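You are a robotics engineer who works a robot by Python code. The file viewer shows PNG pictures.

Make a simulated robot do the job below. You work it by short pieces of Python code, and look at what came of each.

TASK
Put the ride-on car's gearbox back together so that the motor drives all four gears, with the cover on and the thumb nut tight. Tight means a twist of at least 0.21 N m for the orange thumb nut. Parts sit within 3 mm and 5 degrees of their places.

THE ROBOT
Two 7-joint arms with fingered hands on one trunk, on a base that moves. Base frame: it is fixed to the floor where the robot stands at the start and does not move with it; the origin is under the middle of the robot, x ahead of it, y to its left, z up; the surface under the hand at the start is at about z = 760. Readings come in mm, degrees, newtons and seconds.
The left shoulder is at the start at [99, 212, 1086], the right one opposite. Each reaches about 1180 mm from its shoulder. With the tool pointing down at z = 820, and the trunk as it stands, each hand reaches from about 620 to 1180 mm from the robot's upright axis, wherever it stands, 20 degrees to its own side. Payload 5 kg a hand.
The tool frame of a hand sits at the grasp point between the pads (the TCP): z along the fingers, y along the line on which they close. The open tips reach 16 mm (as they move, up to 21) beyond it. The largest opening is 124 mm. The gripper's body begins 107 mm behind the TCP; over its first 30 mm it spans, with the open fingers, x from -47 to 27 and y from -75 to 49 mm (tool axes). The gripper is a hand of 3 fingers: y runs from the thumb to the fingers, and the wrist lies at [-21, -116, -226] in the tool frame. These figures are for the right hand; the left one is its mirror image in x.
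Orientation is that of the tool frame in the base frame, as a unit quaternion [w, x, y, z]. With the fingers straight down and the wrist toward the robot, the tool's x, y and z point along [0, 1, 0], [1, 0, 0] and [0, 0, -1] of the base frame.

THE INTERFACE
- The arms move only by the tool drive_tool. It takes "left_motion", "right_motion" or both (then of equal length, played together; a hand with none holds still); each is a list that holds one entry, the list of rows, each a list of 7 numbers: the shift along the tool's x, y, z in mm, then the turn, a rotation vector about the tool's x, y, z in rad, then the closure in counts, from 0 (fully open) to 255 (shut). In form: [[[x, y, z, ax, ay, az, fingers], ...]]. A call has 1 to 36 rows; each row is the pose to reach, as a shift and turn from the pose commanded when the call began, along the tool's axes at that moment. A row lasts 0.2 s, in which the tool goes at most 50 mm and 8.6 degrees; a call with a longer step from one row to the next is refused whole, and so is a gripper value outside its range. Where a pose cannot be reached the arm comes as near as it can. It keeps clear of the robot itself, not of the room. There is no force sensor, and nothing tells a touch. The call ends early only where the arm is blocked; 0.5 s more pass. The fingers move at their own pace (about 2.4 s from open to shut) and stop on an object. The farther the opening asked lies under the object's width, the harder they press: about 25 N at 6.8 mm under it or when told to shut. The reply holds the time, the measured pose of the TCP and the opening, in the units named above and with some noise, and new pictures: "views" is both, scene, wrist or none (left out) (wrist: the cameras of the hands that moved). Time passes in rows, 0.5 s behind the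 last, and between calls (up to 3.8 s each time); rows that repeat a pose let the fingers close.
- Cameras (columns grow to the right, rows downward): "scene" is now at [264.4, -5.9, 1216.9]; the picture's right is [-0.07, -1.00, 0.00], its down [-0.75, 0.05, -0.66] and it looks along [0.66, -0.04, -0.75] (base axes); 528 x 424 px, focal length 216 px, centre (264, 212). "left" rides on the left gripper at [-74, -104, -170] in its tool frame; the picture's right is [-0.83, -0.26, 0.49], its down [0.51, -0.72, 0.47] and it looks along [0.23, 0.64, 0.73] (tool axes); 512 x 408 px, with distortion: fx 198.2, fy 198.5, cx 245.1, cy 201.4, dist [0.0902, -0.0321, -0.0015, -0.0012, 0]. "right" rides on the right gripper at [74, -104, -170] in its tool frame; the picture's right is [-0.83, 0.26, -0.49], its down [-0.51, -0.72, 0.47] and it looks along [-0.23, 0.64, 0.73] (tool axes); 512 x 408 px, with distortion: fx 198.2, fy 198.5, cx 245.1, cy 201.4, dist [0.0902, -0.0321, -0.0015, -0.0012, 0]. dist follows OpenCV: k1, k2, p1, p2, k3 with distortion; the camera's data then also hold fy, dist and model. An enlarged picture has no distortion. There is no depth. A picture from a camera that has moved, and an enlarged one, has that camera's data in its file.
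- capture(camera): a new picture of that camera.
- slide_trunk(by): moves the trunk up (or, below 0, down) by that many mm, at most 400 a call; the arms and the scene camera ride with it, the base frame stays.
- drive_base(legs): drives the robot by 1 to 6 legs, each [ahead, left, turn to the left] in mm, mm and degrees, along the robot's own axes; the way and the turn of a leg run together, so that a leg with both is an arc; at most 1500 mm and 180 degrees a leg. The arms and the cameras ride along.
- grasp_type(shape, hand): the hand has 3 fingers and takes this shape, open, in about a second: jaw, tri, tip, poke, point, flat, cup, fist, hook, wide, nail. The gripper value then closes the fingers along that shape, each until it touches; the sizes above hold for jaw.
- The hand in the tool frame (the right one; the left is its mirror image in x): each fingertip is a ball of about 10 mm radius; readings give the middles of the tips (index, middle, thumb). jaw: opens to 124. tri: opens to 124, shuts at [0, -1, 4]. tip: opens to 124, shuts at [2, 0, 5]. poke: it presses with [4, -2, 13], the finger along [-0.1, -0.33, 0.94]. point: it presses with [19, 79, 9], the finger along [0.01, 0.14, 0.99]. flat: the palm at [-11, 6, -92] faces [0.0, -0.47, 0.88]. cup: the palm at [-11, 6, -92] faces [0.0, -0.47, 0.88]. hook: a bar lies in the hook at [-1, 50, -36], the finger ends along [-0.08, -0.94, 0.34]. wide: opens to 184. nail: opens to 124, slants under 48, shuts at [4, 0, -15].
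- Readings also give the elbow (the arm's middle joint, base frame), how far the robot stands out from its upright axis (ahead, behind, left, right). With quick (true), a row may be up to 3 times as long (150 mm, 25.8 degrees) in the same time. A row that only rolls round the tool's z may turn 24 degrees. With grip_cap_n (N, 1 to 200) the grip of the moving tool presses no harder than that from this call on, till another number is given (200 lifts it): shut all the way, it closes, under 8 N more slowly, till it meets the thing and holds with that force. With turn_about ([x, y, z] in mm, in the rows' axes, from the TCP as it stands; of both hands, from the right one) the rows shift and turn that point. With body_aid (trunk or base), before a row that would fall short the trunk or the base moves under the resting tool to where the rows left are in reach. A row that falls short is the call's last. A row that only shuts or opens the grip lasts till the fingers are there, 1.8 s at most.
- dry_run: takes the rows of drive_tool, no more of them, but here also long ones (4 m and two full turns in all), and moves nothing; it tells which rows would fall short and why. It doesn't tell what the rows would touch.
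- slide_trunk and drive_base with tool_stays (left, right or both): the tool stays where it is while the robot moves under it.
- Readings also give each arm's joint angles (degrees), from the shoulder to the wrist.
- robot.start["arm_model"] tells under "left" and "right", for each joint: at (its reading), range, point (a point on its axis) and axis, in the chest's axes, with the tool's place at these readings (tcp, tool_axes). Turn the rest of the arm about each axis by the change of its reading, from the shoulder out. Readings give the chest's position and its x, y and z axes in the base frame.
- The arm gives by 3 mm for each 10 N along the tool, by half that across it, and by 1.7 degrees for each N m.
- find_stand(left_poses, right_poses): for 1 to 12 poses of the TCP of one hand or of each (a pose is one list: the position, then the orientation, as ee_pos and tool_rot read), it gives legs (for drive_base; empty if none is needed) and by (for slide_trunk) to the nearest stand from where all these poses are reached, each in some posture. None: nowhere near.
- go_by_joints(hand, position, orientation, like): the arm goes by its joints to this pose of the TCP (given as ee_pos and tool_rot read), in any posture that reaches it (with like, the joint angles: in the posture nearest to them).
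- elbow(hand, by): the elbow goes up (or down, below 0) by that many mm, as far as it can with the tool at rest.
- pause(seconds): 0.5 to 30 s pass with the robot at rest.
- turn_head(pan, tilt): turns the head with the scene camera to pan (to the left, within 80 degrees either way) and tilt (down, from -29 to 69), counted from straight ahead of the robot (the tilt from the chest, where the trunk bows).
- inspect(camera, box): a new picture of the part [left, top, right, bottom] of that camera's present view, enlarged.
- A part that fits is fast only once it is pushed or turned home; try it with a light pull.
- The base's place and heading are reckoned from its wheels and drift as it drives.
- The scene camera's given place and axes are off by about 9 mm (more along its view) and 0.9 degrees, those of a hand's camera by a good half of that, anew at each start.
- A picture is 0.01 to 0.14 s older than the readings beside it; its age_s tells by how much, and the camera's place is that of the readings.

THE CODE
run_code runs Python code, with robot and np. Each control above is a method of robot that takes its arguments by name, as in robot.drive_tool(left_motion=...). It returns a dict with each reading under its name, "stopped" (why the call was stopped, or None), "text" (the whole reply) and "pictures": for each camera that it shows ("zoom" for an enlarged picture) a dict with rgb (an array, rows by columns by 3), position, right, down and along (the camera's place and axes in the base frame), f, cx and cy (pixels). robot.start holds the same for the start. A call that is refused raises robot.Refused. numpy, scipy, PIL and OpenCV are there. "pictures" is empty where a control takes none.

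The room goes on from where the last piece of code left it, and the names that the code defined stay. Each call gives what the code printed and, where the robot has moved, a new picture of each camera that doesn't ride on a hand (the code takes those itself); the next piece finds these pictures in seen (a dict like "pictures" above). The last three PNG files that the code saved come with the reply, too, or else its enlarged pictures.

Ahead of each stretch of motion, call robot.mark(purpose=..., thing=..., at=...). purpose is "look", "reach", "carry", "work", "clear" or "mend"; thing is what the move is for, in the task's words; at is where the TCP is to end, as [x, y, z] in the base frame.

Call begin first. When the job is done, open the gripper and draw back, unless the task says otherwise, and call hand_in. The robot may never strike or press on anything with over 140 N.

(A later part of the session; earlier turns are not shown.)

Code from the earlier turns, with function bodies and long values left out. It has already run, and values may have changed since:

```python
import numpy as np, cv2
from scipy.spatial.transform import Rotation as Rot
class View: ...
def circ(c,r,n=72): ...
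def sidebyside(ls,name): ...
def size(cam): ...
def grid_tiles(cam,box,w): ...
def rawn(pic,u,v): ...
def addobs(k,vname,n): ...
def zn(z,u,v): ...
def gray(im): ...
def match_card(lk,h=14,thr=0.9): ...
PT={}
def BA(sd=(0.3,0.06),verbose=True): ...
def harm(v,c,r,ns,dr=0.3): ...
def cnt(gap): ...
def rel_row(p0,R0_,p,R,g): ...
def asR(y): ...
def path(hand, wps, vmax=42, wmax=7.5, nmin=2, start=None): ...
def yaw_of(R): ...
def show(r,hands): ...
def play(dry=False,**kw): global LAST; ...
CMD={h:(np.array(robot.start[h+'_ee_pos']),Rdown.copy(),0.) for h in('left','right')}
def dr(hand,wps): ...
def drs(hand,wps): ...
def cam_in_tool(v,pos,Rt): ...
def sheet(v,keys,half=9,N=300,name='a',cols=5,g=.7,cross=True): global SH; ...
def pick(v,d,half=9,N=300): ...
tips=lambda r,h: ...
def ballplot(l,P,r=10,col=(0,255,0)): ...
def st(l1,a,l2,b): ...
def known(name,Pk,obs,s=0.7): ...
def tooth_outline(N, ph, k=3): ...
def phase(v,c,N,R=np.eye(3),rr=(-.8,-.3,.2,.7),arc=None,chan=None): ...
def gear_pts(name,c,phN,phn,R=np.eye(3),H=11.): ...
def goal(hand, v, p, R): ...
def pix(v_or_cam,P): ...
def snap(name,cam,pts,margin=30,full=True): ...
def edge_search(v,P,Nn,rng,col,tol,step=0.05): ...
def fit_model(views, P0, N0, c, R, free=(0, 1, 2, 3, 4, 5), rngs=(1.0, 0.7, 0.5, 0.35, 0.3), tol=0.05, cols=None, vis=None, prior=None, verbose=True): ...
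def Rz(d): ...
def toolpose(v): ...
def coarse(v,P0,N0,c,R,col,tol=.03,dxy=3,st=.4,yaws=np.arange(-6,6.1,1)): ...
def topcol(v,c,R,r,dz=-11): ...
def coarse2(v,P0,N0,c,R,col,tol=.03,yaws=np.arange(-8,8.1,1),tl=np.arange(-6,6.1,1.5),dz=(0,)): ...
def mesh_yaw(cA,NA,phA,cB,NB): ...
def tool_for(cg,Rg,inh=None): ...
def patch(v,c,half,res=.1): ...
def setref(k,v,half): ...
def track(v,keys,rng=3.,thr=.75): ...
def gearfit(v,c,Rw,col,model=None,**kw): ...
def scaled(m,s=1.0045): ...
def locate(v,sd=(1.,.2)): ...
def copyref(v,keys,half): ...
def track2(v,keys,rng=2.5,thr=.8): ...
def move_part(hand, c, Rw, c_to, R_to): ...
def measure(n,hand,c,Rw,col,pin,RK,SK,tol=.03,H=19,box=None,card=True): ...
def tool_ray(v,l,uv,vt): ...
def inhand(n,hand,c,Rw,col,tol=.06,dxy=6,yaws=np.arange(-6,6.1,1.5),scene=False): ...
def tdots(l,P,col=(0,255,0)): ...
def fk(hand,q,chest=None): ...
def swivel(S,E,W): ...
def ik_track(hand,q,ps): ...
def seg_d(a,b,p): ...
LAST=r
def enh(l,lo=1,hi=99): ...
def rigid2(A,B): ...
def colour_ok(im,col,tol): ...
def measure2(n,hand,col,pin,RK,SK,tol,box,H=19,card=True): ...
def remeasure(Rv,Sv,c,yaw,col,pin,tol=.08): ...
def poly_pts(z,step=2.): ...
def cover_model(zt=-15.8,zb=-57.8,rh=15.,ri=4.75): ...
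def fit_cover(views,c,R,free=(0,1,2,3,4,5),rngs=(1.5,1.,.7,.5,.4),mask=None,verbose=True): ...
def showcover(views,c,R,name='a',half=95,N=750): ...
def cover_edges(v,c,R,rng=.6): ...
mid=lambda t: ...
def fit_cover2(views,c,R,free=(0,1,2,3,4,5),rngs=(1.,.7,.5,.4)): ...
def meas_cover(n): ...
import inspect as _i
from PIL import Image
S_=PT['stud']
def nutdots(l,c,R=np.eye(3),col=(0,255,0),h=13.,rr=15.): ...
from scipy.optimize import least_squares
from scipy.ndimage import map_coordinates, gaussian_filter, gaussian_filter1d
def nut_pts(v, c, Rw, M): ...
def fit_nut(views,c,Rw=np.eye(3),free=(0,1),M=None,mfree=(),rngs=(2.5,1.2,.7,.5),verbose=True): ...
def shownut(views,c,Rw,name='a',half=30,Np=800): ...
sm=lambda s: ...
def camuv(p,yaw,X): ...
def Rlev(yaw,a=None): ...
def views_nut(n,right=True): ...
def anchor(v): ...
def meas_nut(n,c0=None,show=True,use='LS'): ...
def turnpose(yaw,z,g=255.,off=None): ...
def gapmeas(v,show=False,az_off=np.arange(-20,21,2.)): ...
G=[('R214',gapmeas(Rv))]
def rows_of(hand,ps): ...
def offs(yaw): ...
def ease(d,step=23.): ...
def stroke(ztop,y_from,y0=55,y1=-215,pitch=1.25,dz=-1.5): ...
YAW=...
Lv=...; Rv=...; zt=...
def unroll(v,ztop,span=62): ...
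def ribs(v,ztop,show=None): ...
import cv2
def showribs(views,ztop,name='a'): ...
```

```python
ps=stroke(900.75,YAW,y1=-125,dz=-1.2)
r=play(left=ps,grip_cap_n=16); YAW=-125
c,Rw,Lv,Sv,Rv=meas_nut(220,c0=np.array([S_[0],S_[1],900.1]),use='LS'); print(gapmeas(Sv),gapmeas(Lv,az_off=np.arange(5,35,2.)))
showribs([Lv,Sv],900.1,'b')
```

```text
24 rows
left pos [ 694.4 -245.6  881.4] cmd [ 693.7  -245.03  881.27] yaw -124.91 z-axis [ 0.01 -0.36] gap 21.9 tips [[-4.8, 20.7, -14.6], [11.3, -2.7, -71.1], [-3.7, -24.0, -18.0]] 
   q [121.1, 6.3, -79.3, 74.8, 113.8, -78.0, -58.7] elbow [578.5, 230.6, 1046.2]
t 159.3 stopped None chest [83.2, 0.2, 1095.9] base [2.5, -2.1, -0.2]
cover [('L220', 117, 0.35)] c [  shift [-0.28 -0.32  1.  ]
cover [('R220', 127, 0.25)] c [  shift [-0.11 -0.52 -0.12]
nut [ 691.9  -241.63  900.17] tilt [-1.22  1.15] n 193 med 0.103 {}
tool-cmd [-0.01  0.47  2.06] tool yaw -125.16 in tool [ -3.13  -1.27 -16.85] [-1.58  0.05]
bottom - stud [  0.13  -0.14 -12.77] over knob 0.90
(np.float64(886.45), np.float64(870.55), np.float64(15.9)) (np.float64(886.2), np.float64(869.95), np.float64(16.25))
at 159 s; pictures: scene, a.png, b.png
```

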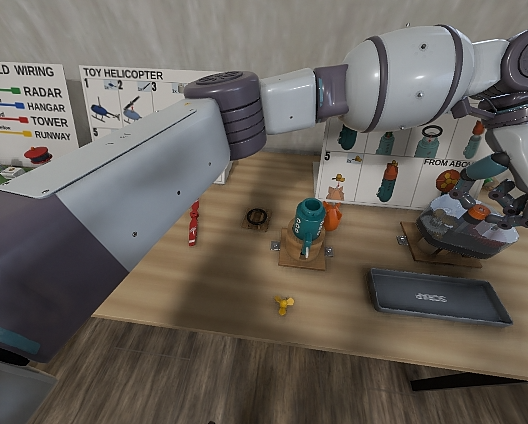

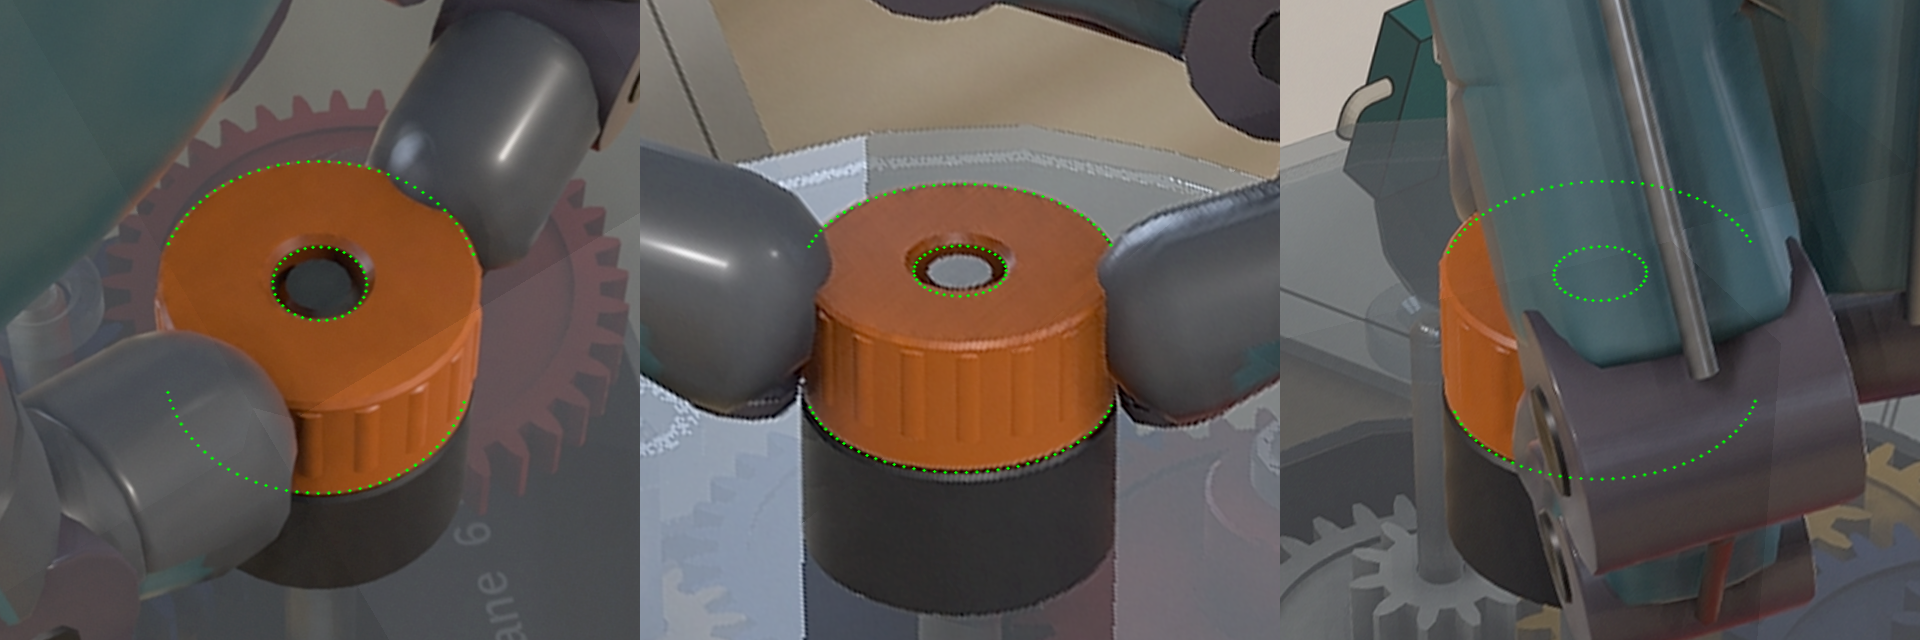

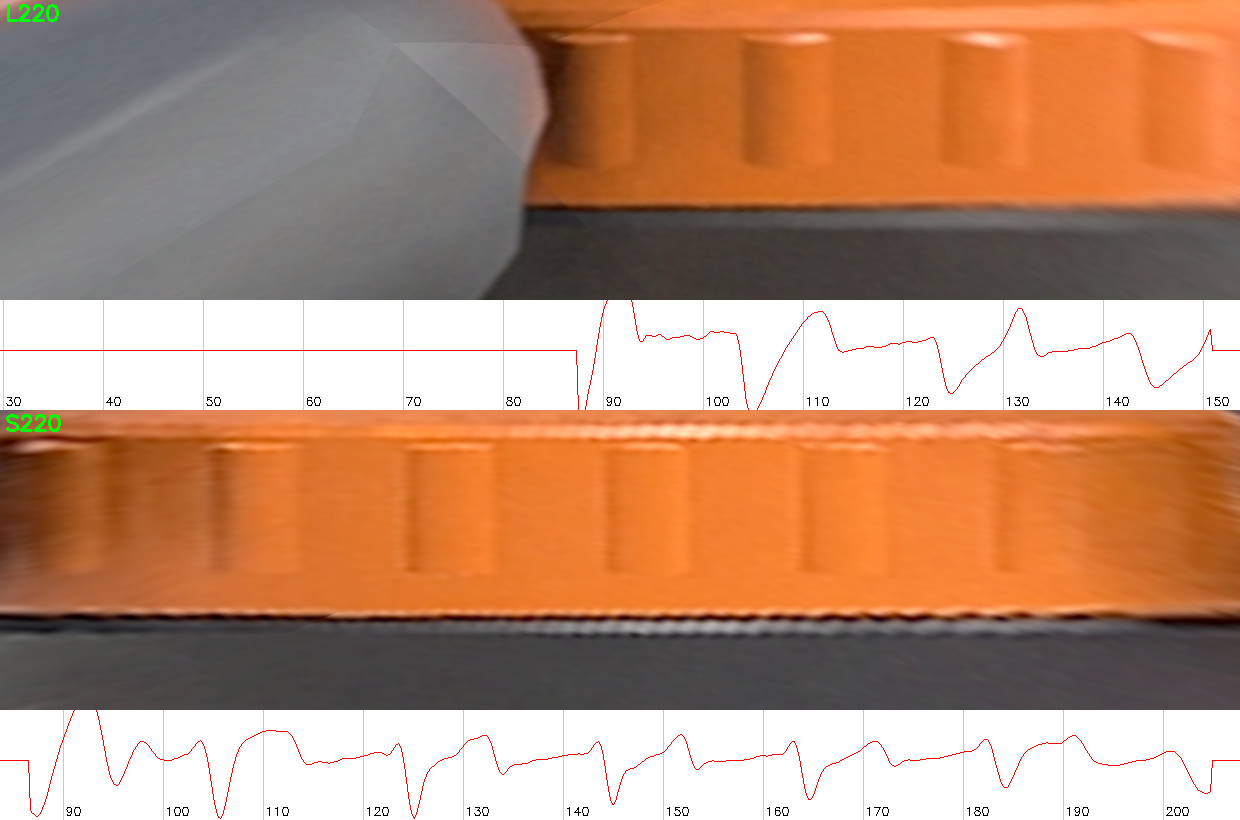

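```python
def turn_on(y1,**kw):
    global YAW
    z=CMD['left'][0][2]; y0=YAW
    ps=[turnpose(y0+(y1-y0)*t,z-1.25*abs(y1-y0)*t/360) for t in ease(y1-y0,kw.pop('step',15))]
    r=play(left=ps,**kw); YAW=y1; return r
r=turn_on(-170)
c,Rw,Lv,Sv,Rv=meas_nut(221,c0=np.array([S_[0],S_[1],900.]),use='LS')
showribs([Lv,Sv,Rv],900.,'b')
```

```text
4 rows
left pos [ 691.3 -244.8  881.2] cmd [ 691.33 -244.98  881.12] yaw -170.02 z-axis [-0.15 -0.18] gap 22.2 tips [[-4.8, 20.7, -14.6], [11.3, -2.7, -71.1], [-3.7, -24.0, -18.0]] 
   q [126.1, -5.8, -87.6, 56.2, 124.9, -102.4, -103.4] elbow [571.3, 127.6, 1090.5]
t 160.5 stopped None chest [82.0, -0.7, 1100.6] base [2.5, -2.1, -0.2]
cover [('L221', 103, 0.35)] c [  shift [0.36 0.61 0.62]
cover [('R221', 131, 0.17)] c [  shift [ 0.1  -0.45 -0.51]
nut [ 692.01 -241.71  900.38] tilt [ 0.3  -0.44] n 175 med 0.095 {}
tool-cmd [-0.42  0.37  1.93] tool yaw -170.05 in tool [ -2.69  -1.53 -17.33] [0.43 0.  ]
bottom - stud [ -0.11   0.16 -12.57] over knob 1.11
at 161 s; pictures: scene, a.png, b.png
```

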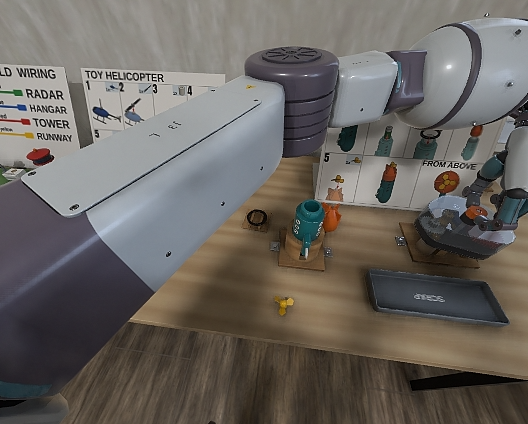

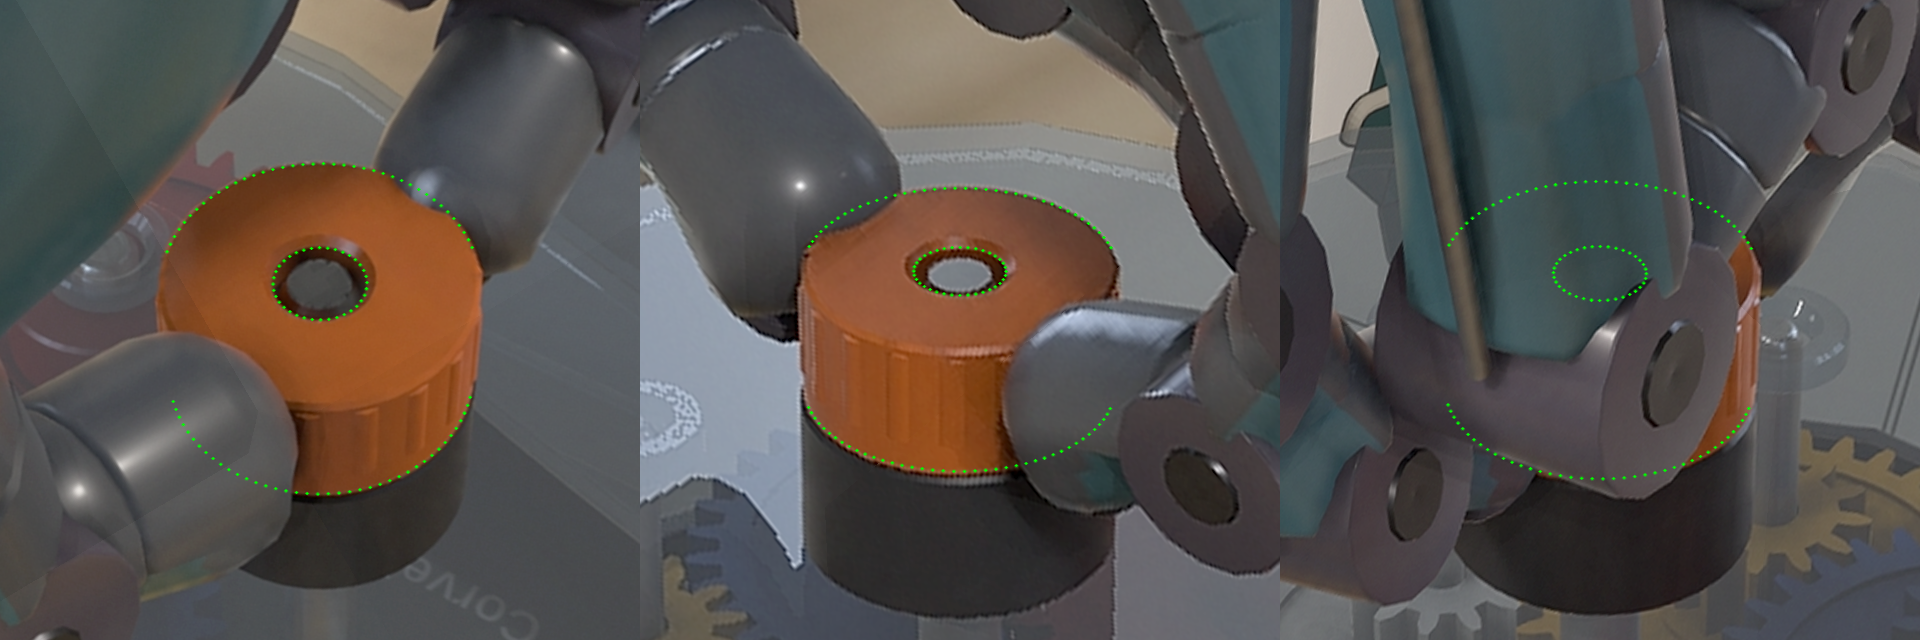

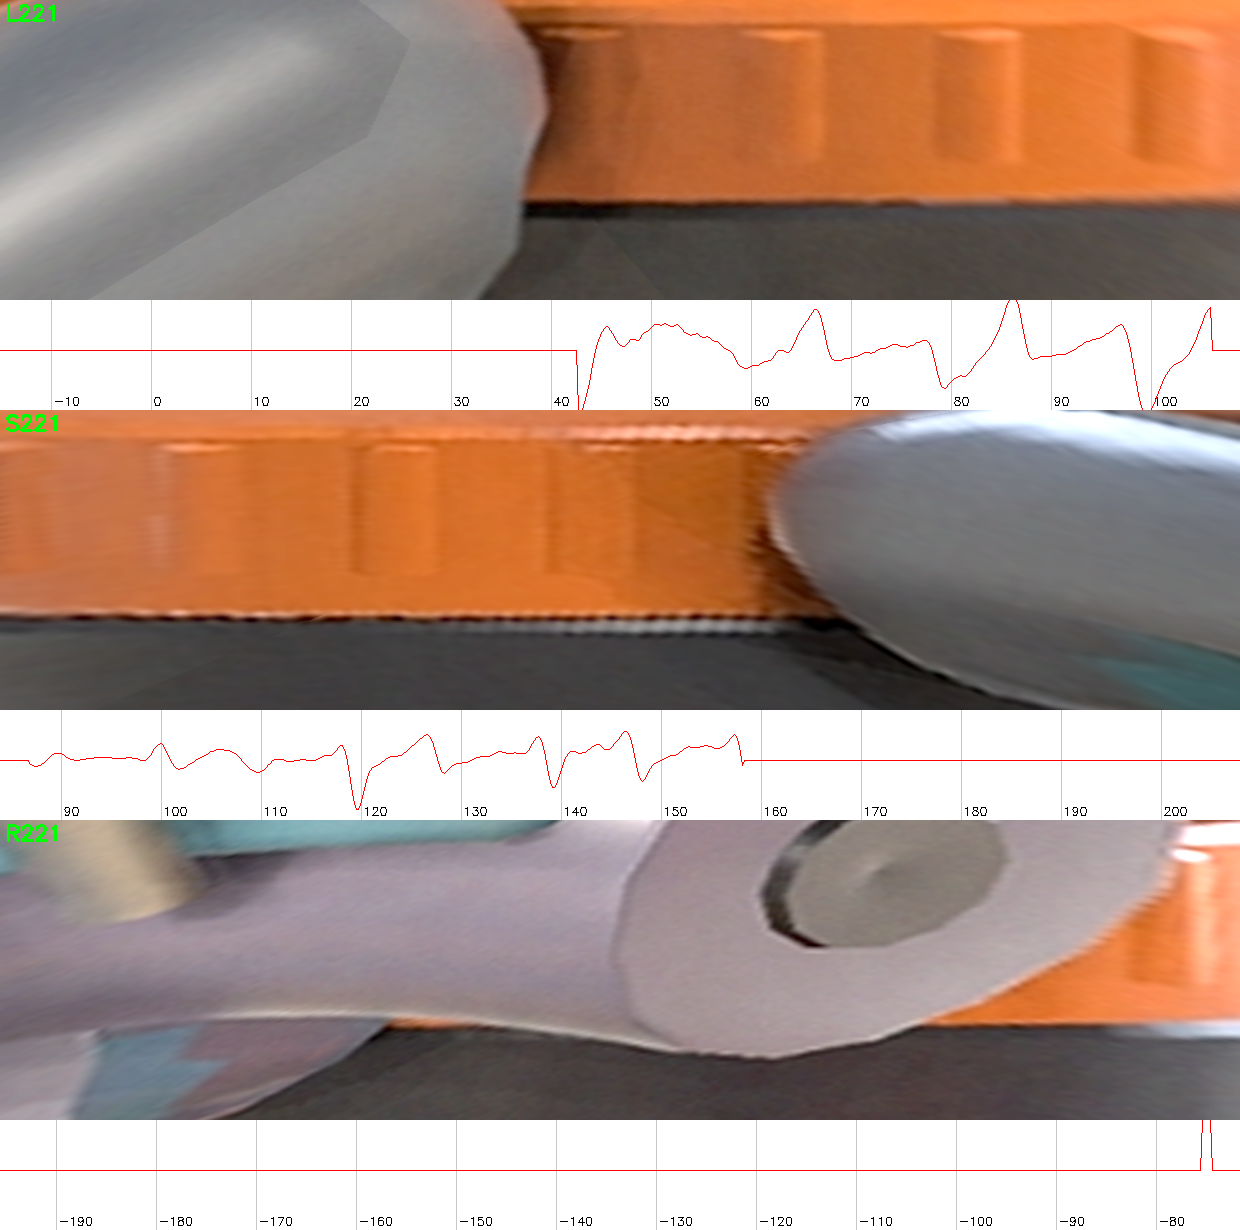

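```python
r=turn_on(-215)
c,Rw,Lv,Sv,Rv=meas_nut(222,c0=np.array([S_[0],S_[1],900.]),use='LR'); G.append(('R222',gapmeas(Rv))); print(G[-3:])
showribs([Lv,Rv],899.9,'b')
```

```text
4 rows
left pos [ 689.  -243.1  882.5] cmd [ 689.6  -243.26  880.96] yaw 144.77 z-axis [-0.36 -0.06] gap 22.2 tips [[-4.5, 18.7, -14.5], [11.3, -2.7, -71.1], [-4.8, -24.0, -15.8]] 
   q [135.3, -15.3, -104.0, 50.6, 126.2, -115.6, -148.2] elbow [546.3, 50.8, 1149.3]
t 161.8 stopped None chest [83.6, -0.1, 1096.1] base [2.5, -2.1, -0.2]
cover [('L222', 119, 0.36)] c [  shift [0.67 1.33 0.54]
cover [('R222', 127, 0.21)] c [  shift [-0.03 -0.63 -0.36]
nut [ 691.63 -241.61  899.93] tilt [ 0.1  -1.13] n 171 med 0.078 {}
tool-cmd [-1.44  0.35  1.64] tool yaw 144.91 in tool [ -3.02  -2.04 -17.34] [ 1.   -0.57]
bottom - stud [ -0.45   0.43 -13.02] over knob 0.66
[('R218', (np.float64(887.95), np.float64(870.7), np.float64(17.25))), ('R219', (np.float64(886.8), np.float64(870.7), np.float64(16.1))), ('R222', (np.float64(886.3), np.float64(870.7), np.float64(15.6)))]
at 162 s; pictures: scene, a.png, b.png
```

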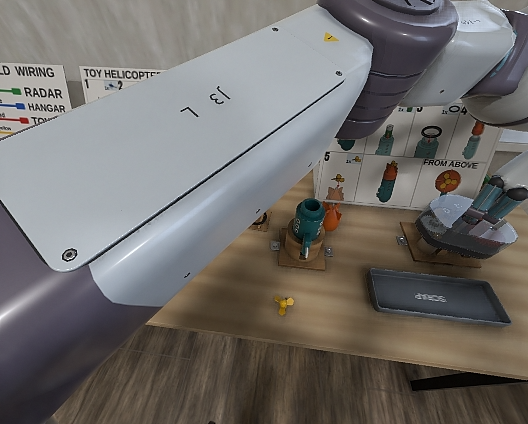

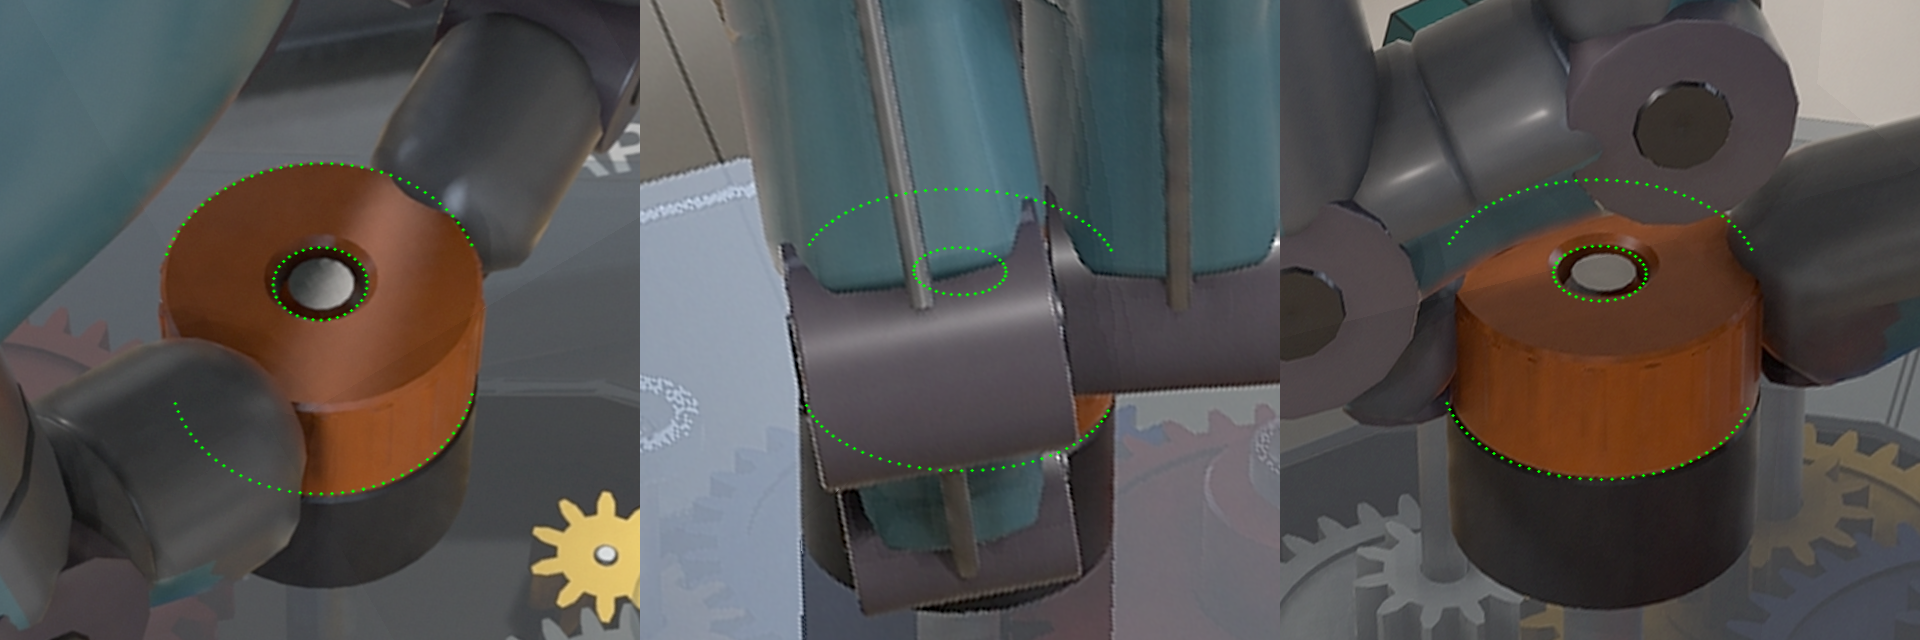

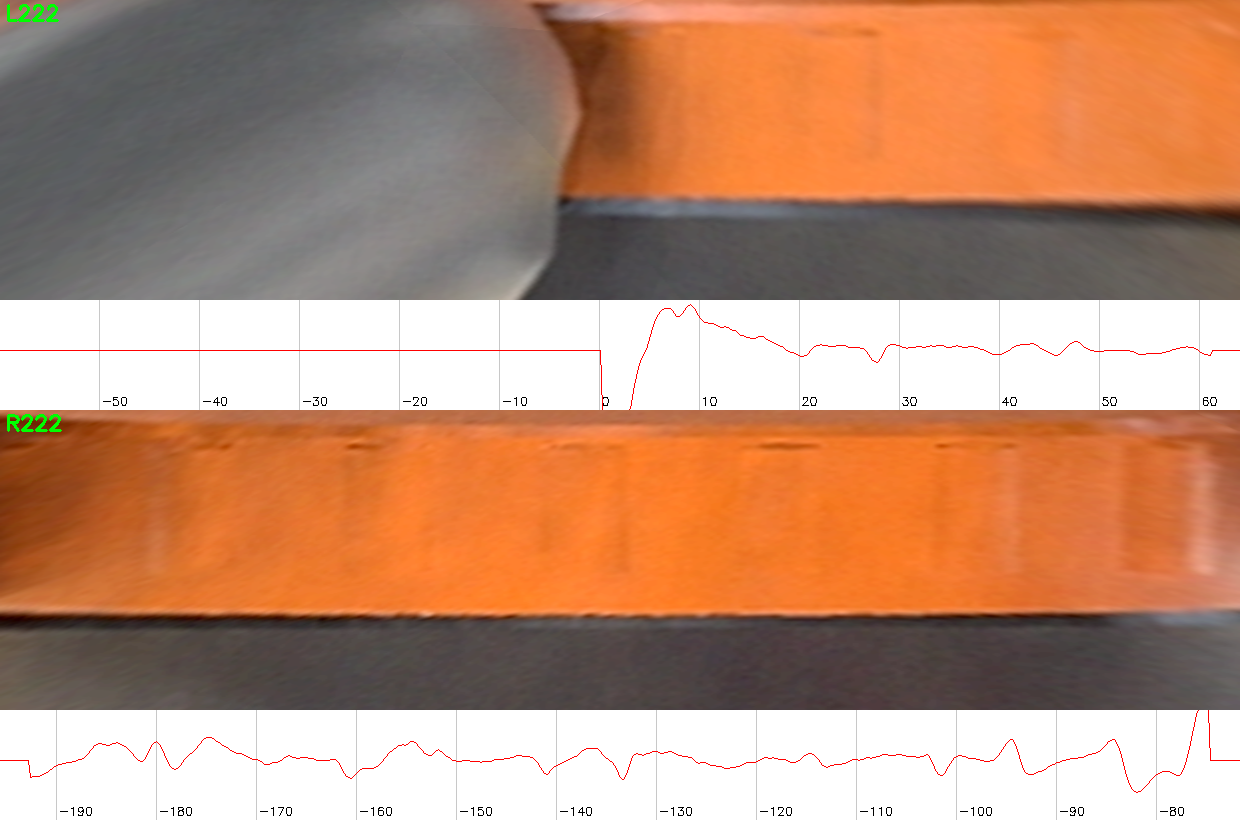

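```python
def fullview(name,cam='left'):
    W,H=size(cam); return View(name,cam,grid_tiles(cam,(0,0,W,H),128),read=LAST)
A1=fullview('A1')
p=robot.inspect(camera='left',box=[0,0,512,408])['pictures']['zoom']
Image.fromarray(p['rgb']).save('b.png')
A1.top(np.array([600,-100,760.3]),420,1100).gain(.8).save('a')
```

```text
at 162 s; pictures: b.png, a.png
```

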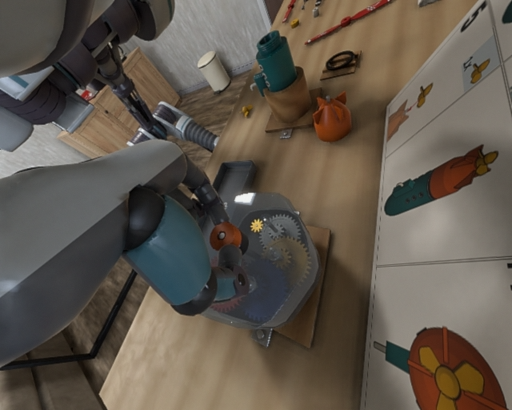

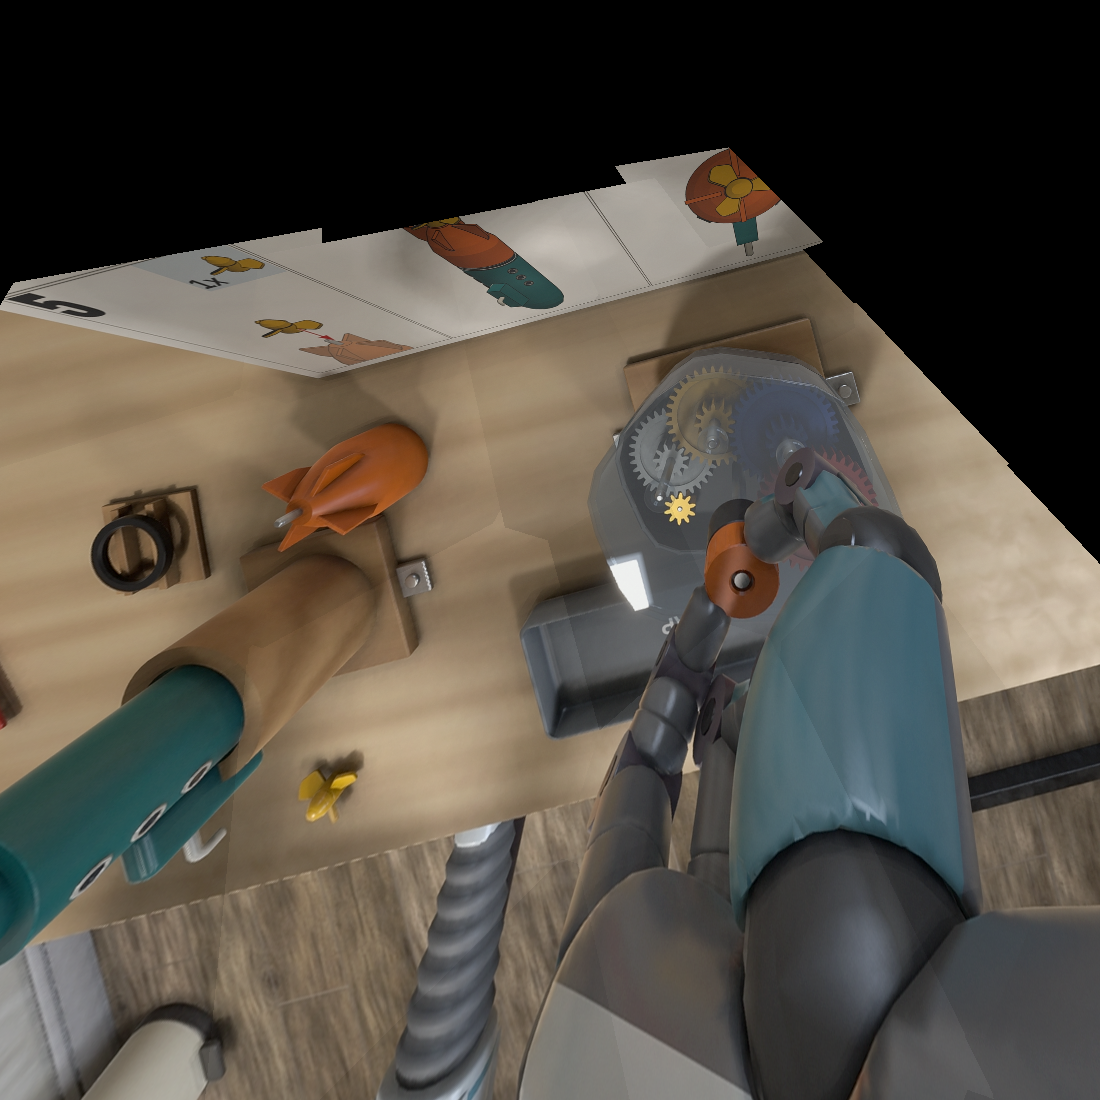

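```python
r=play(left=[(CMD['left'][0],CMD['left'][1],168.)])
A2=fullview('A2')
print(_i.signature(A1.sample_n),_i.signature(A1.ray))
def pin(v,f=600,W=1500,H=1200):
    u,w=np.meshgrid((np.arange(W)-W/2)/f,(np.arange(H)-H/2)/f); return np.asarray(v.sample_n(np.stack([u,w],-1)),np.float32)
def relpose(A,B,f=600,W=1500,H=1200,show=None):
    def g(v):
        I=pin(v); ok=I.sum(2)>0; L=np.log(I.sum(2)+15); L=gaussian_filter(L,1.2)-gaussian_filter(L,8)
        return np.clip(128+L*500,0,255).astype(np.uint8),cv2.erode(ok.astype(np.uint8),np.ones((51,51),np.uint8)),I
    a,ma,Ia=g(A); b,mb,_=g(B); m=ma*mb
    hand=np.array([[-20,150],[130,125],[200,140],[262,215],[275,300],[215,335],[160,320],[110,290],[-20,400]],float)
    cv2.fillPoly(m,[((hand-[245,201])/198*f+[W/2,H/2]).astype(np.int32)],0)
    q=cv2.goodFeaturesToTrack(a,900,.03,14,mask=m,blockSize=9); q2,s,_=cv2.calcOpticalFlowPyrLK(a,b,q,None,winSize=(31,31),maxLevel=3,criteria=(3,50,.002))
    q,q2=q[s[:,0]==1,0],q2[s[:,0]==1,0]; na=(q-[W/2,H/2])/f; nb=(q2-[W/2,H/2])/f
    p,Rc=A.pose(); D=np.c_[na,np.ones(len(na))]@Rc.T
    e=np.array([843-729,-335-71,0.]); e/=np.linalg.norm(e); nc=np.cross(e,[.55,0,1]); o=np.array([729,71,760.])
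    tc=((o-p)@nc)/(D@nc); Pc=p+D*tc[:,None]; card=(tc>0)&(Pc[:,2]>762)&(Pc[:,2]<1025)&((Pc-o)@e>0)&((Pc-o)@e<420)
    tt=(760.3-p[2])/D[:,2]; Pt=p+D*tt[:,None]; tab=(tt>0)&(Pt[:,0]>380-.23*Pt[:,1])&(Pt[:,0]<1000)&(abs(Pt[:,1])<650)&~card
    tg=(845-p[2])/D[:,2]; Pg=p+D*tg[:,None]; gb=(tg>0)&(np.hypot(Pg[:,0]-700,Pg[:,1]+245)<70)
    P=np.where(card[:,None],Pc,np.where(gb[:,None],Pg,Pt)); k=card|tab|gb
    P,nb,q=P[k],nb[k],q[k]; pt,Rt=toolpose(A); ctr=pt+Rt@[-3,-1.5,-12]
    def fn(x):
        dR=Rot.from_rotvec(np.radians(x[3:])).as_matrix(); p2=ctr+x[:3]+dR@(p-ctr); X=(P-p2)@(dR@Rc); return ((X[:,:2]/X[:,2:]-nb)*f).ravel()
    sol=least_squares(fn,np.zeros(6),loss='soft_l1',f_scale=.5); sol=least_squares(fn,sol.x,loss='cauchy',f_scale=.15); e=np.linalg.norm(fn(sol.x).reshape(-1,2),axis=1)
    print('n',len(P),'med px %.2f'%np.median(e),'shift',np.round(sol.x[:3],2),'turn deg',np.round(sol.x[3:],3))
    if show:
        I=np.clip(Ia,0,255).astype(np.uint8).copy()
        for (u,w),ee in zip(q,e): cv2.circle(I,(int(u),int(w)),3,(0,255,0) if ee<.4 else (255,0,0),-1)
        Image.fromarray(I).save(show+'.png')
    return sol.x
x=relpose(A1,A2,show='a')
Rv2=snap('R223','right',[PT['stud']+[0,0,30],PT['p4'],PT['p3'],PT['p1'],PT['p4']+[0,-40,-50]],30,full=False); anchor(Rv2); anchor(A2)
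showribs([A2,Rv2],899.9,'b')
```

```text
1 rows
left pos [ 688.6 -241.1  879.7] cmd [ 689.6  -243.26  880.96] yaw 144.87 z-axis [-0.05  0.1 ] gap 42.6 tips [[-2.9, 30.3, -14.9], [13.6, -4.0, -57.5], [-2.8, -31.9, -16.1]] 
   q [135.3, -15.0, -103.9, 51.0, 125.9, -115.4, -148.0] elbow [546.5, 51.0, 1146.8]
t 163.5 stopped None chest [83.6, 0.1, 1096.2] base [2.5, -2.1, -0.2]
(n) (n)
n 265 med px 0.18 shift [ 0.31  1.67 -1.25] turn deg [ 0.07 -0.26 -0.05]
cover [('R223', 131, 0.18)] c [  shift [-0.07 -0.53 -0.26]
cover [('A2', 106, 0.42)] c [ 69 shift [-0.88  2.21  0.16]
at 163 s; pictures: scene, a.png, b.png
```

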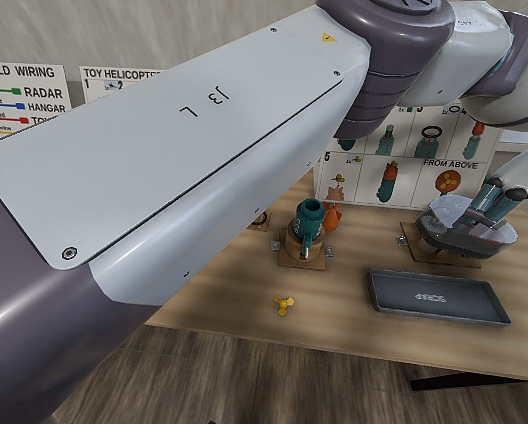

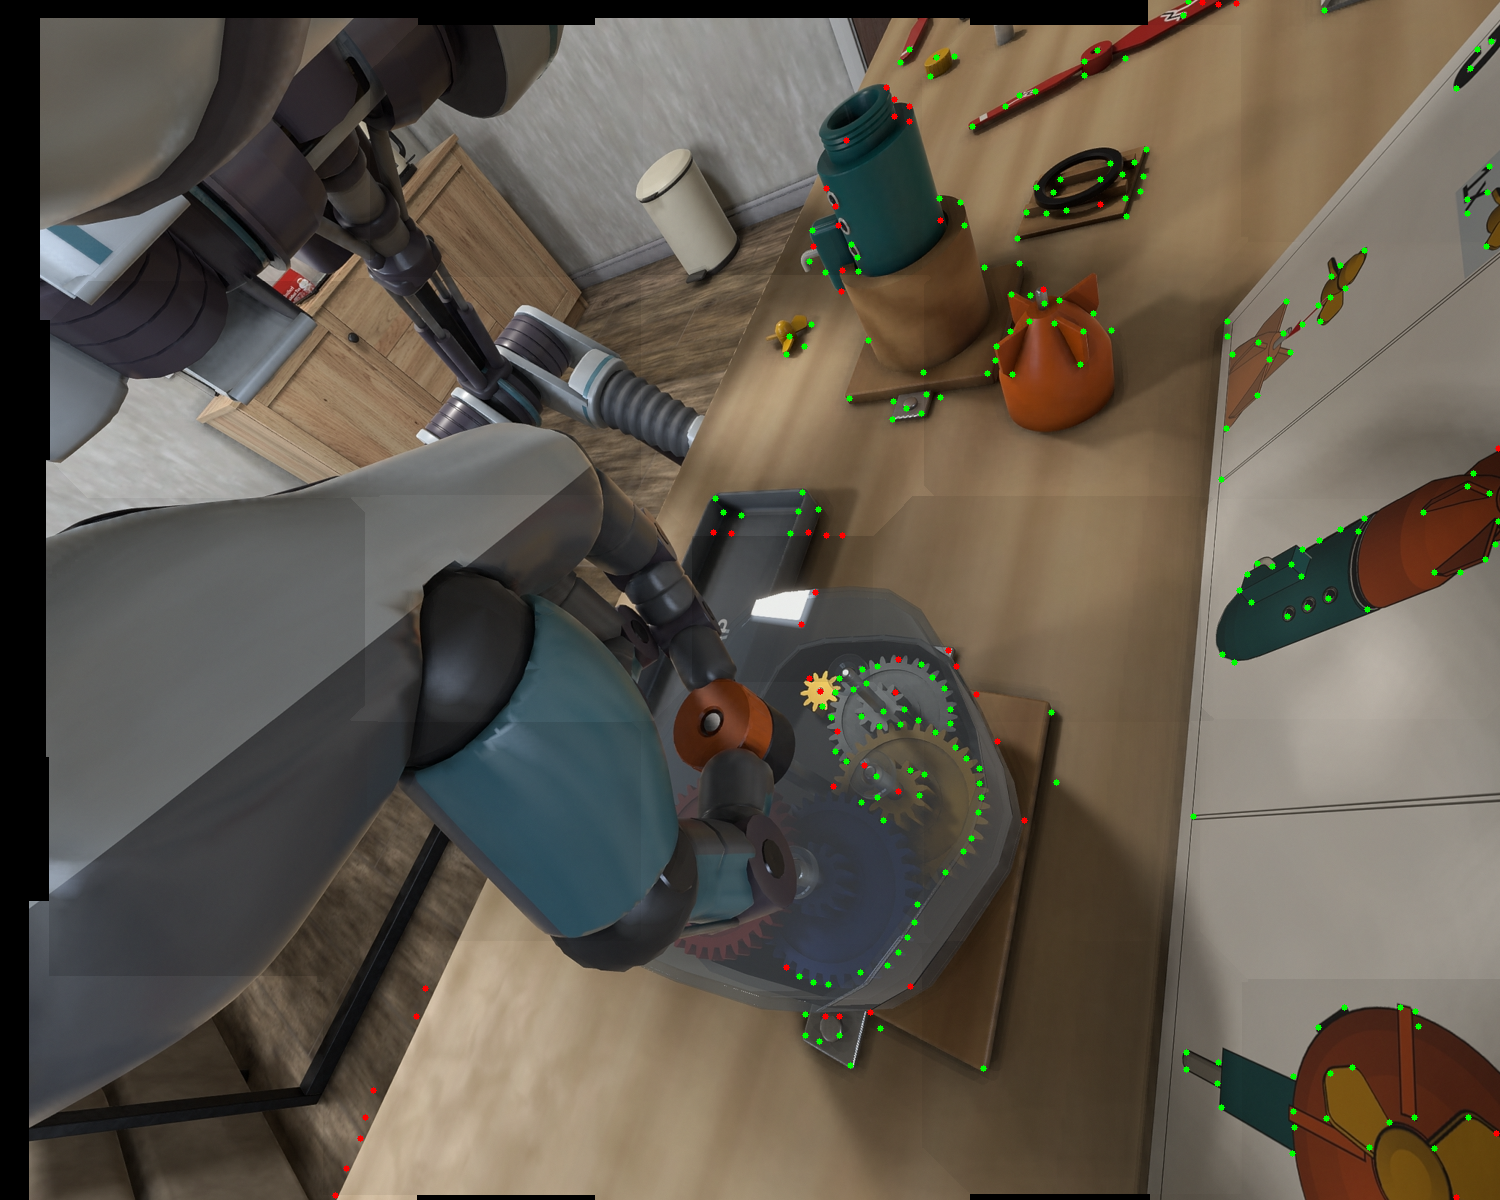

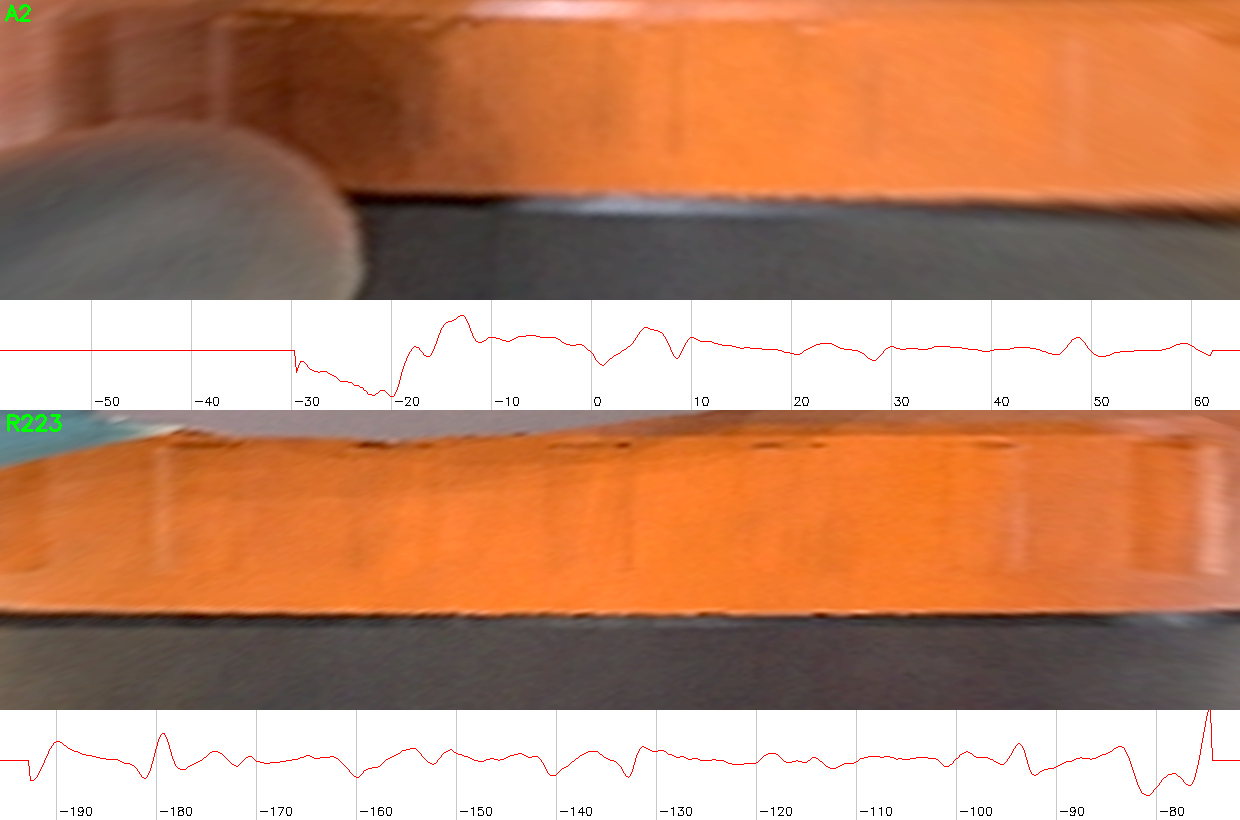

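```python
ps=stroke(899.9,YAW,y0=0,y1=-33,dz=-1.2)[1:]
r=play(left=ps,grip_cap_n=22); YAW=-33
c,Rw,Lv,Sv,Rv=meas_nut(224,c0=np.array([S_[0],S_[1],899.8]),use='LR'); G.append(('R224',gapmeas(Rv))); print(G[-3:])
showribs([Lv,Rv],899.8,'b')
```

```text
15 rows
left pos [ 695.1 -241.2  882.3] cmd [ 695.07 -241.16  880.94] yaw -32.61 z-axis [ 0.21 -0.15] gap 21.8 tips [[-4.7, 20.2, -13.7], [13.1, -2.7, -71.1], [-6.9, -24.2, -16.3]] 
   q [146.7, 9.5, -109.7, 102.7, 69.8, -53.3, 72.4] elbow [551.7, 258.7, 1244.7]
t 169.2 stopped None chest [81.3, -0.1, 1097.8] base [2.5, -2.1, -0.2]
cover [('L224', 109, 0.21)] c [  shift [ 0.01 -0.87  0.7 ]
cover [('R224', 137, 0.24)] c [  shift [-0.08 -0.47 -0.09]
nut [ 692.14 -241.49  900.  ] tilt [ 0.09 -0.16] n 204 med 0.130 {}
tool-cmd [-0.38  0.57  2.41] tool yaw -32.63 in tool [ -2.16  -1.69 -16.65] [-0.18  0.09]
bottom - stud [  0.06   0.31 -12.94] over knob 0.73
[('R219', (np.float64(886.8), np.float64(870.7), np.float64(16.1))), ('R222', (np.float64(886.3), np.float64(870.7), np.float64(15.6))), ('R224', (np.float64(886.5), np.float64(870.85), np.float64(15.65)))]
at 169 s; pictures: scene, a.png, b.png
```

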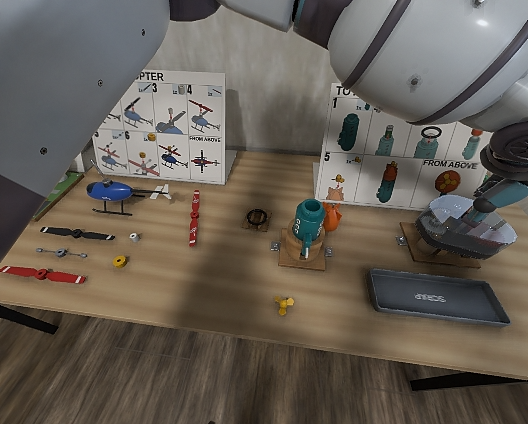

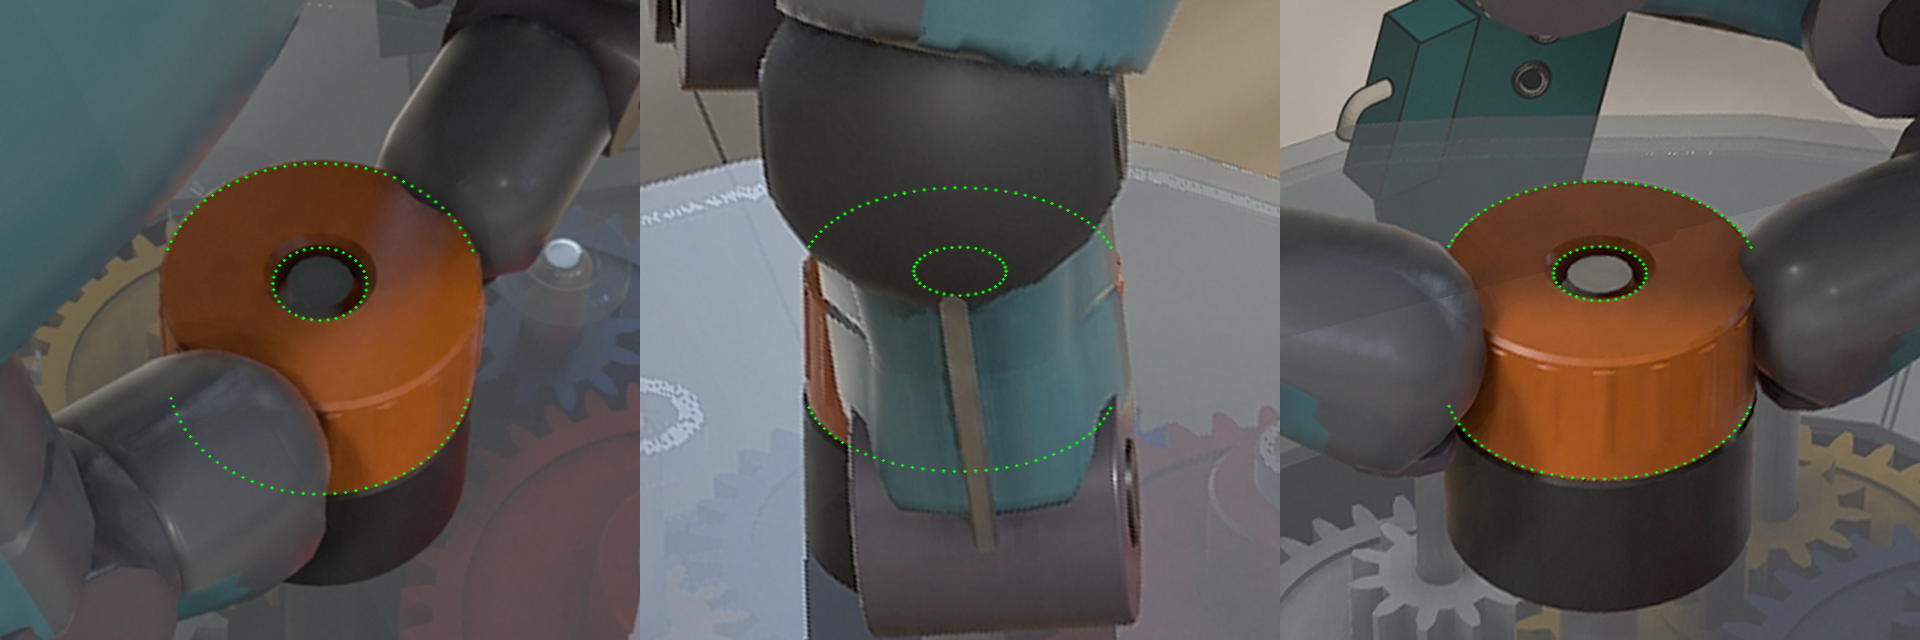

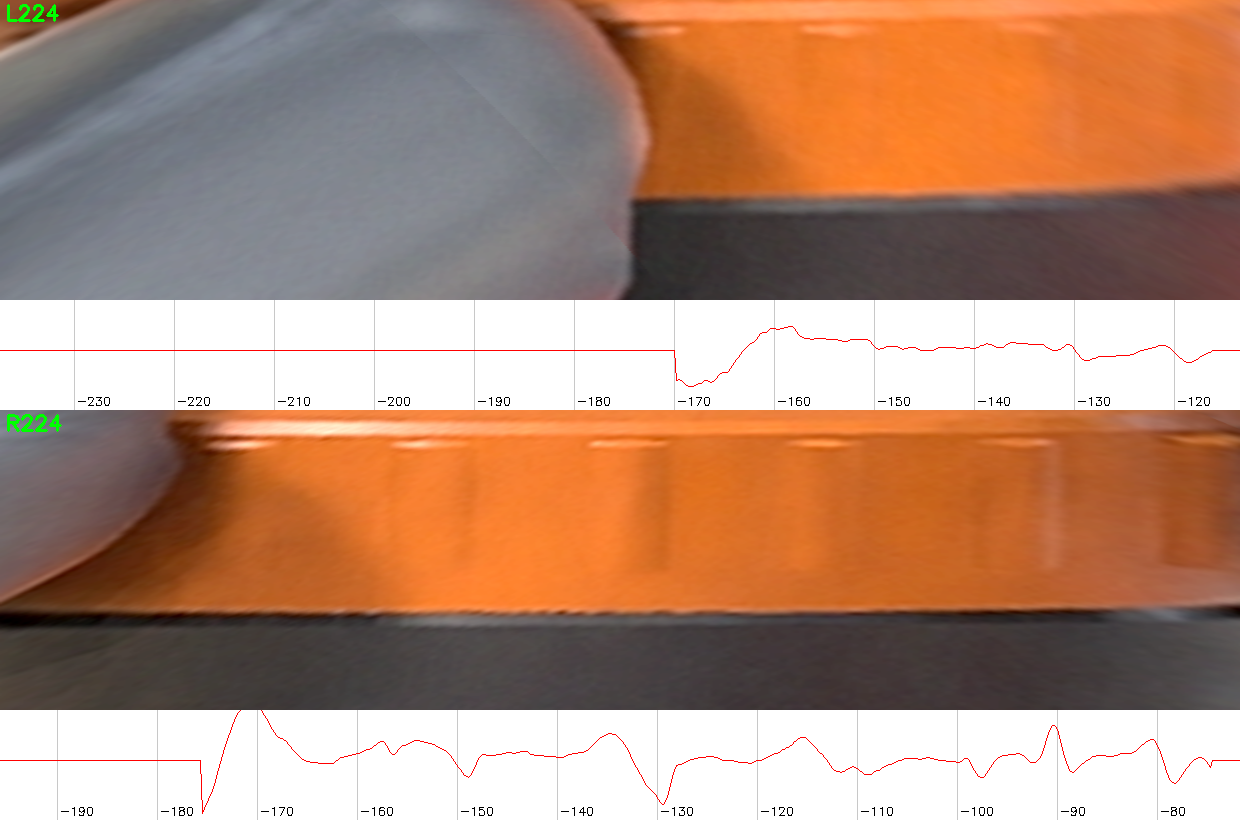

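```python
r=turn_on(-55,step=8)
c,Rw,Lv,Sv,Rv=meas_nut(225,c0=np.array([S_[0],S_[1],899.8]),use='LR')
showribs([Lv,Rv],899.8,'b')
```

```text
4 rows
left pos [ 693.5 -243.7  882.3] cmd [ 695.49 -242.11  880.86] yaw -54.62 z-axis [ 0.4  -0.11] gap 21.1 tips [[-5.6, 19.3, -13.2], [13.1, -2.7, -71.1], [-8.5, -23.3, -16.6]] 
   q [143.9, 12.4, -108.3, 100.1, 80.0, -42.5, 42.2] elbow [556.3, 282.9, 1224.9]
t 170.3 stopped None chest [81.6, 0.8, 1101.0] base [2.4, -2.2, -0.2]
cover [('L225', 114, 0.32)] c [  shift [0.75 0.15 1.13]
cover [('R225', 127, 0.22)] c [  shift [ 0.6  -0.42  0.06]
nut [ 691.85 -241.83  900.16] tilt [-0.25 -0.66] n 202 med 0.103 {}
tool-cmd [-2.67 -1.77  2.25] tool yaw -54.58 in tool [  0.47  -2.2  -17.05] [-0.37  0.5 ]
bottom - stud [ -0.14   0.09 -12.79] over knob 0.89
at 170 s; pictures: scene, a.png, b.png
```

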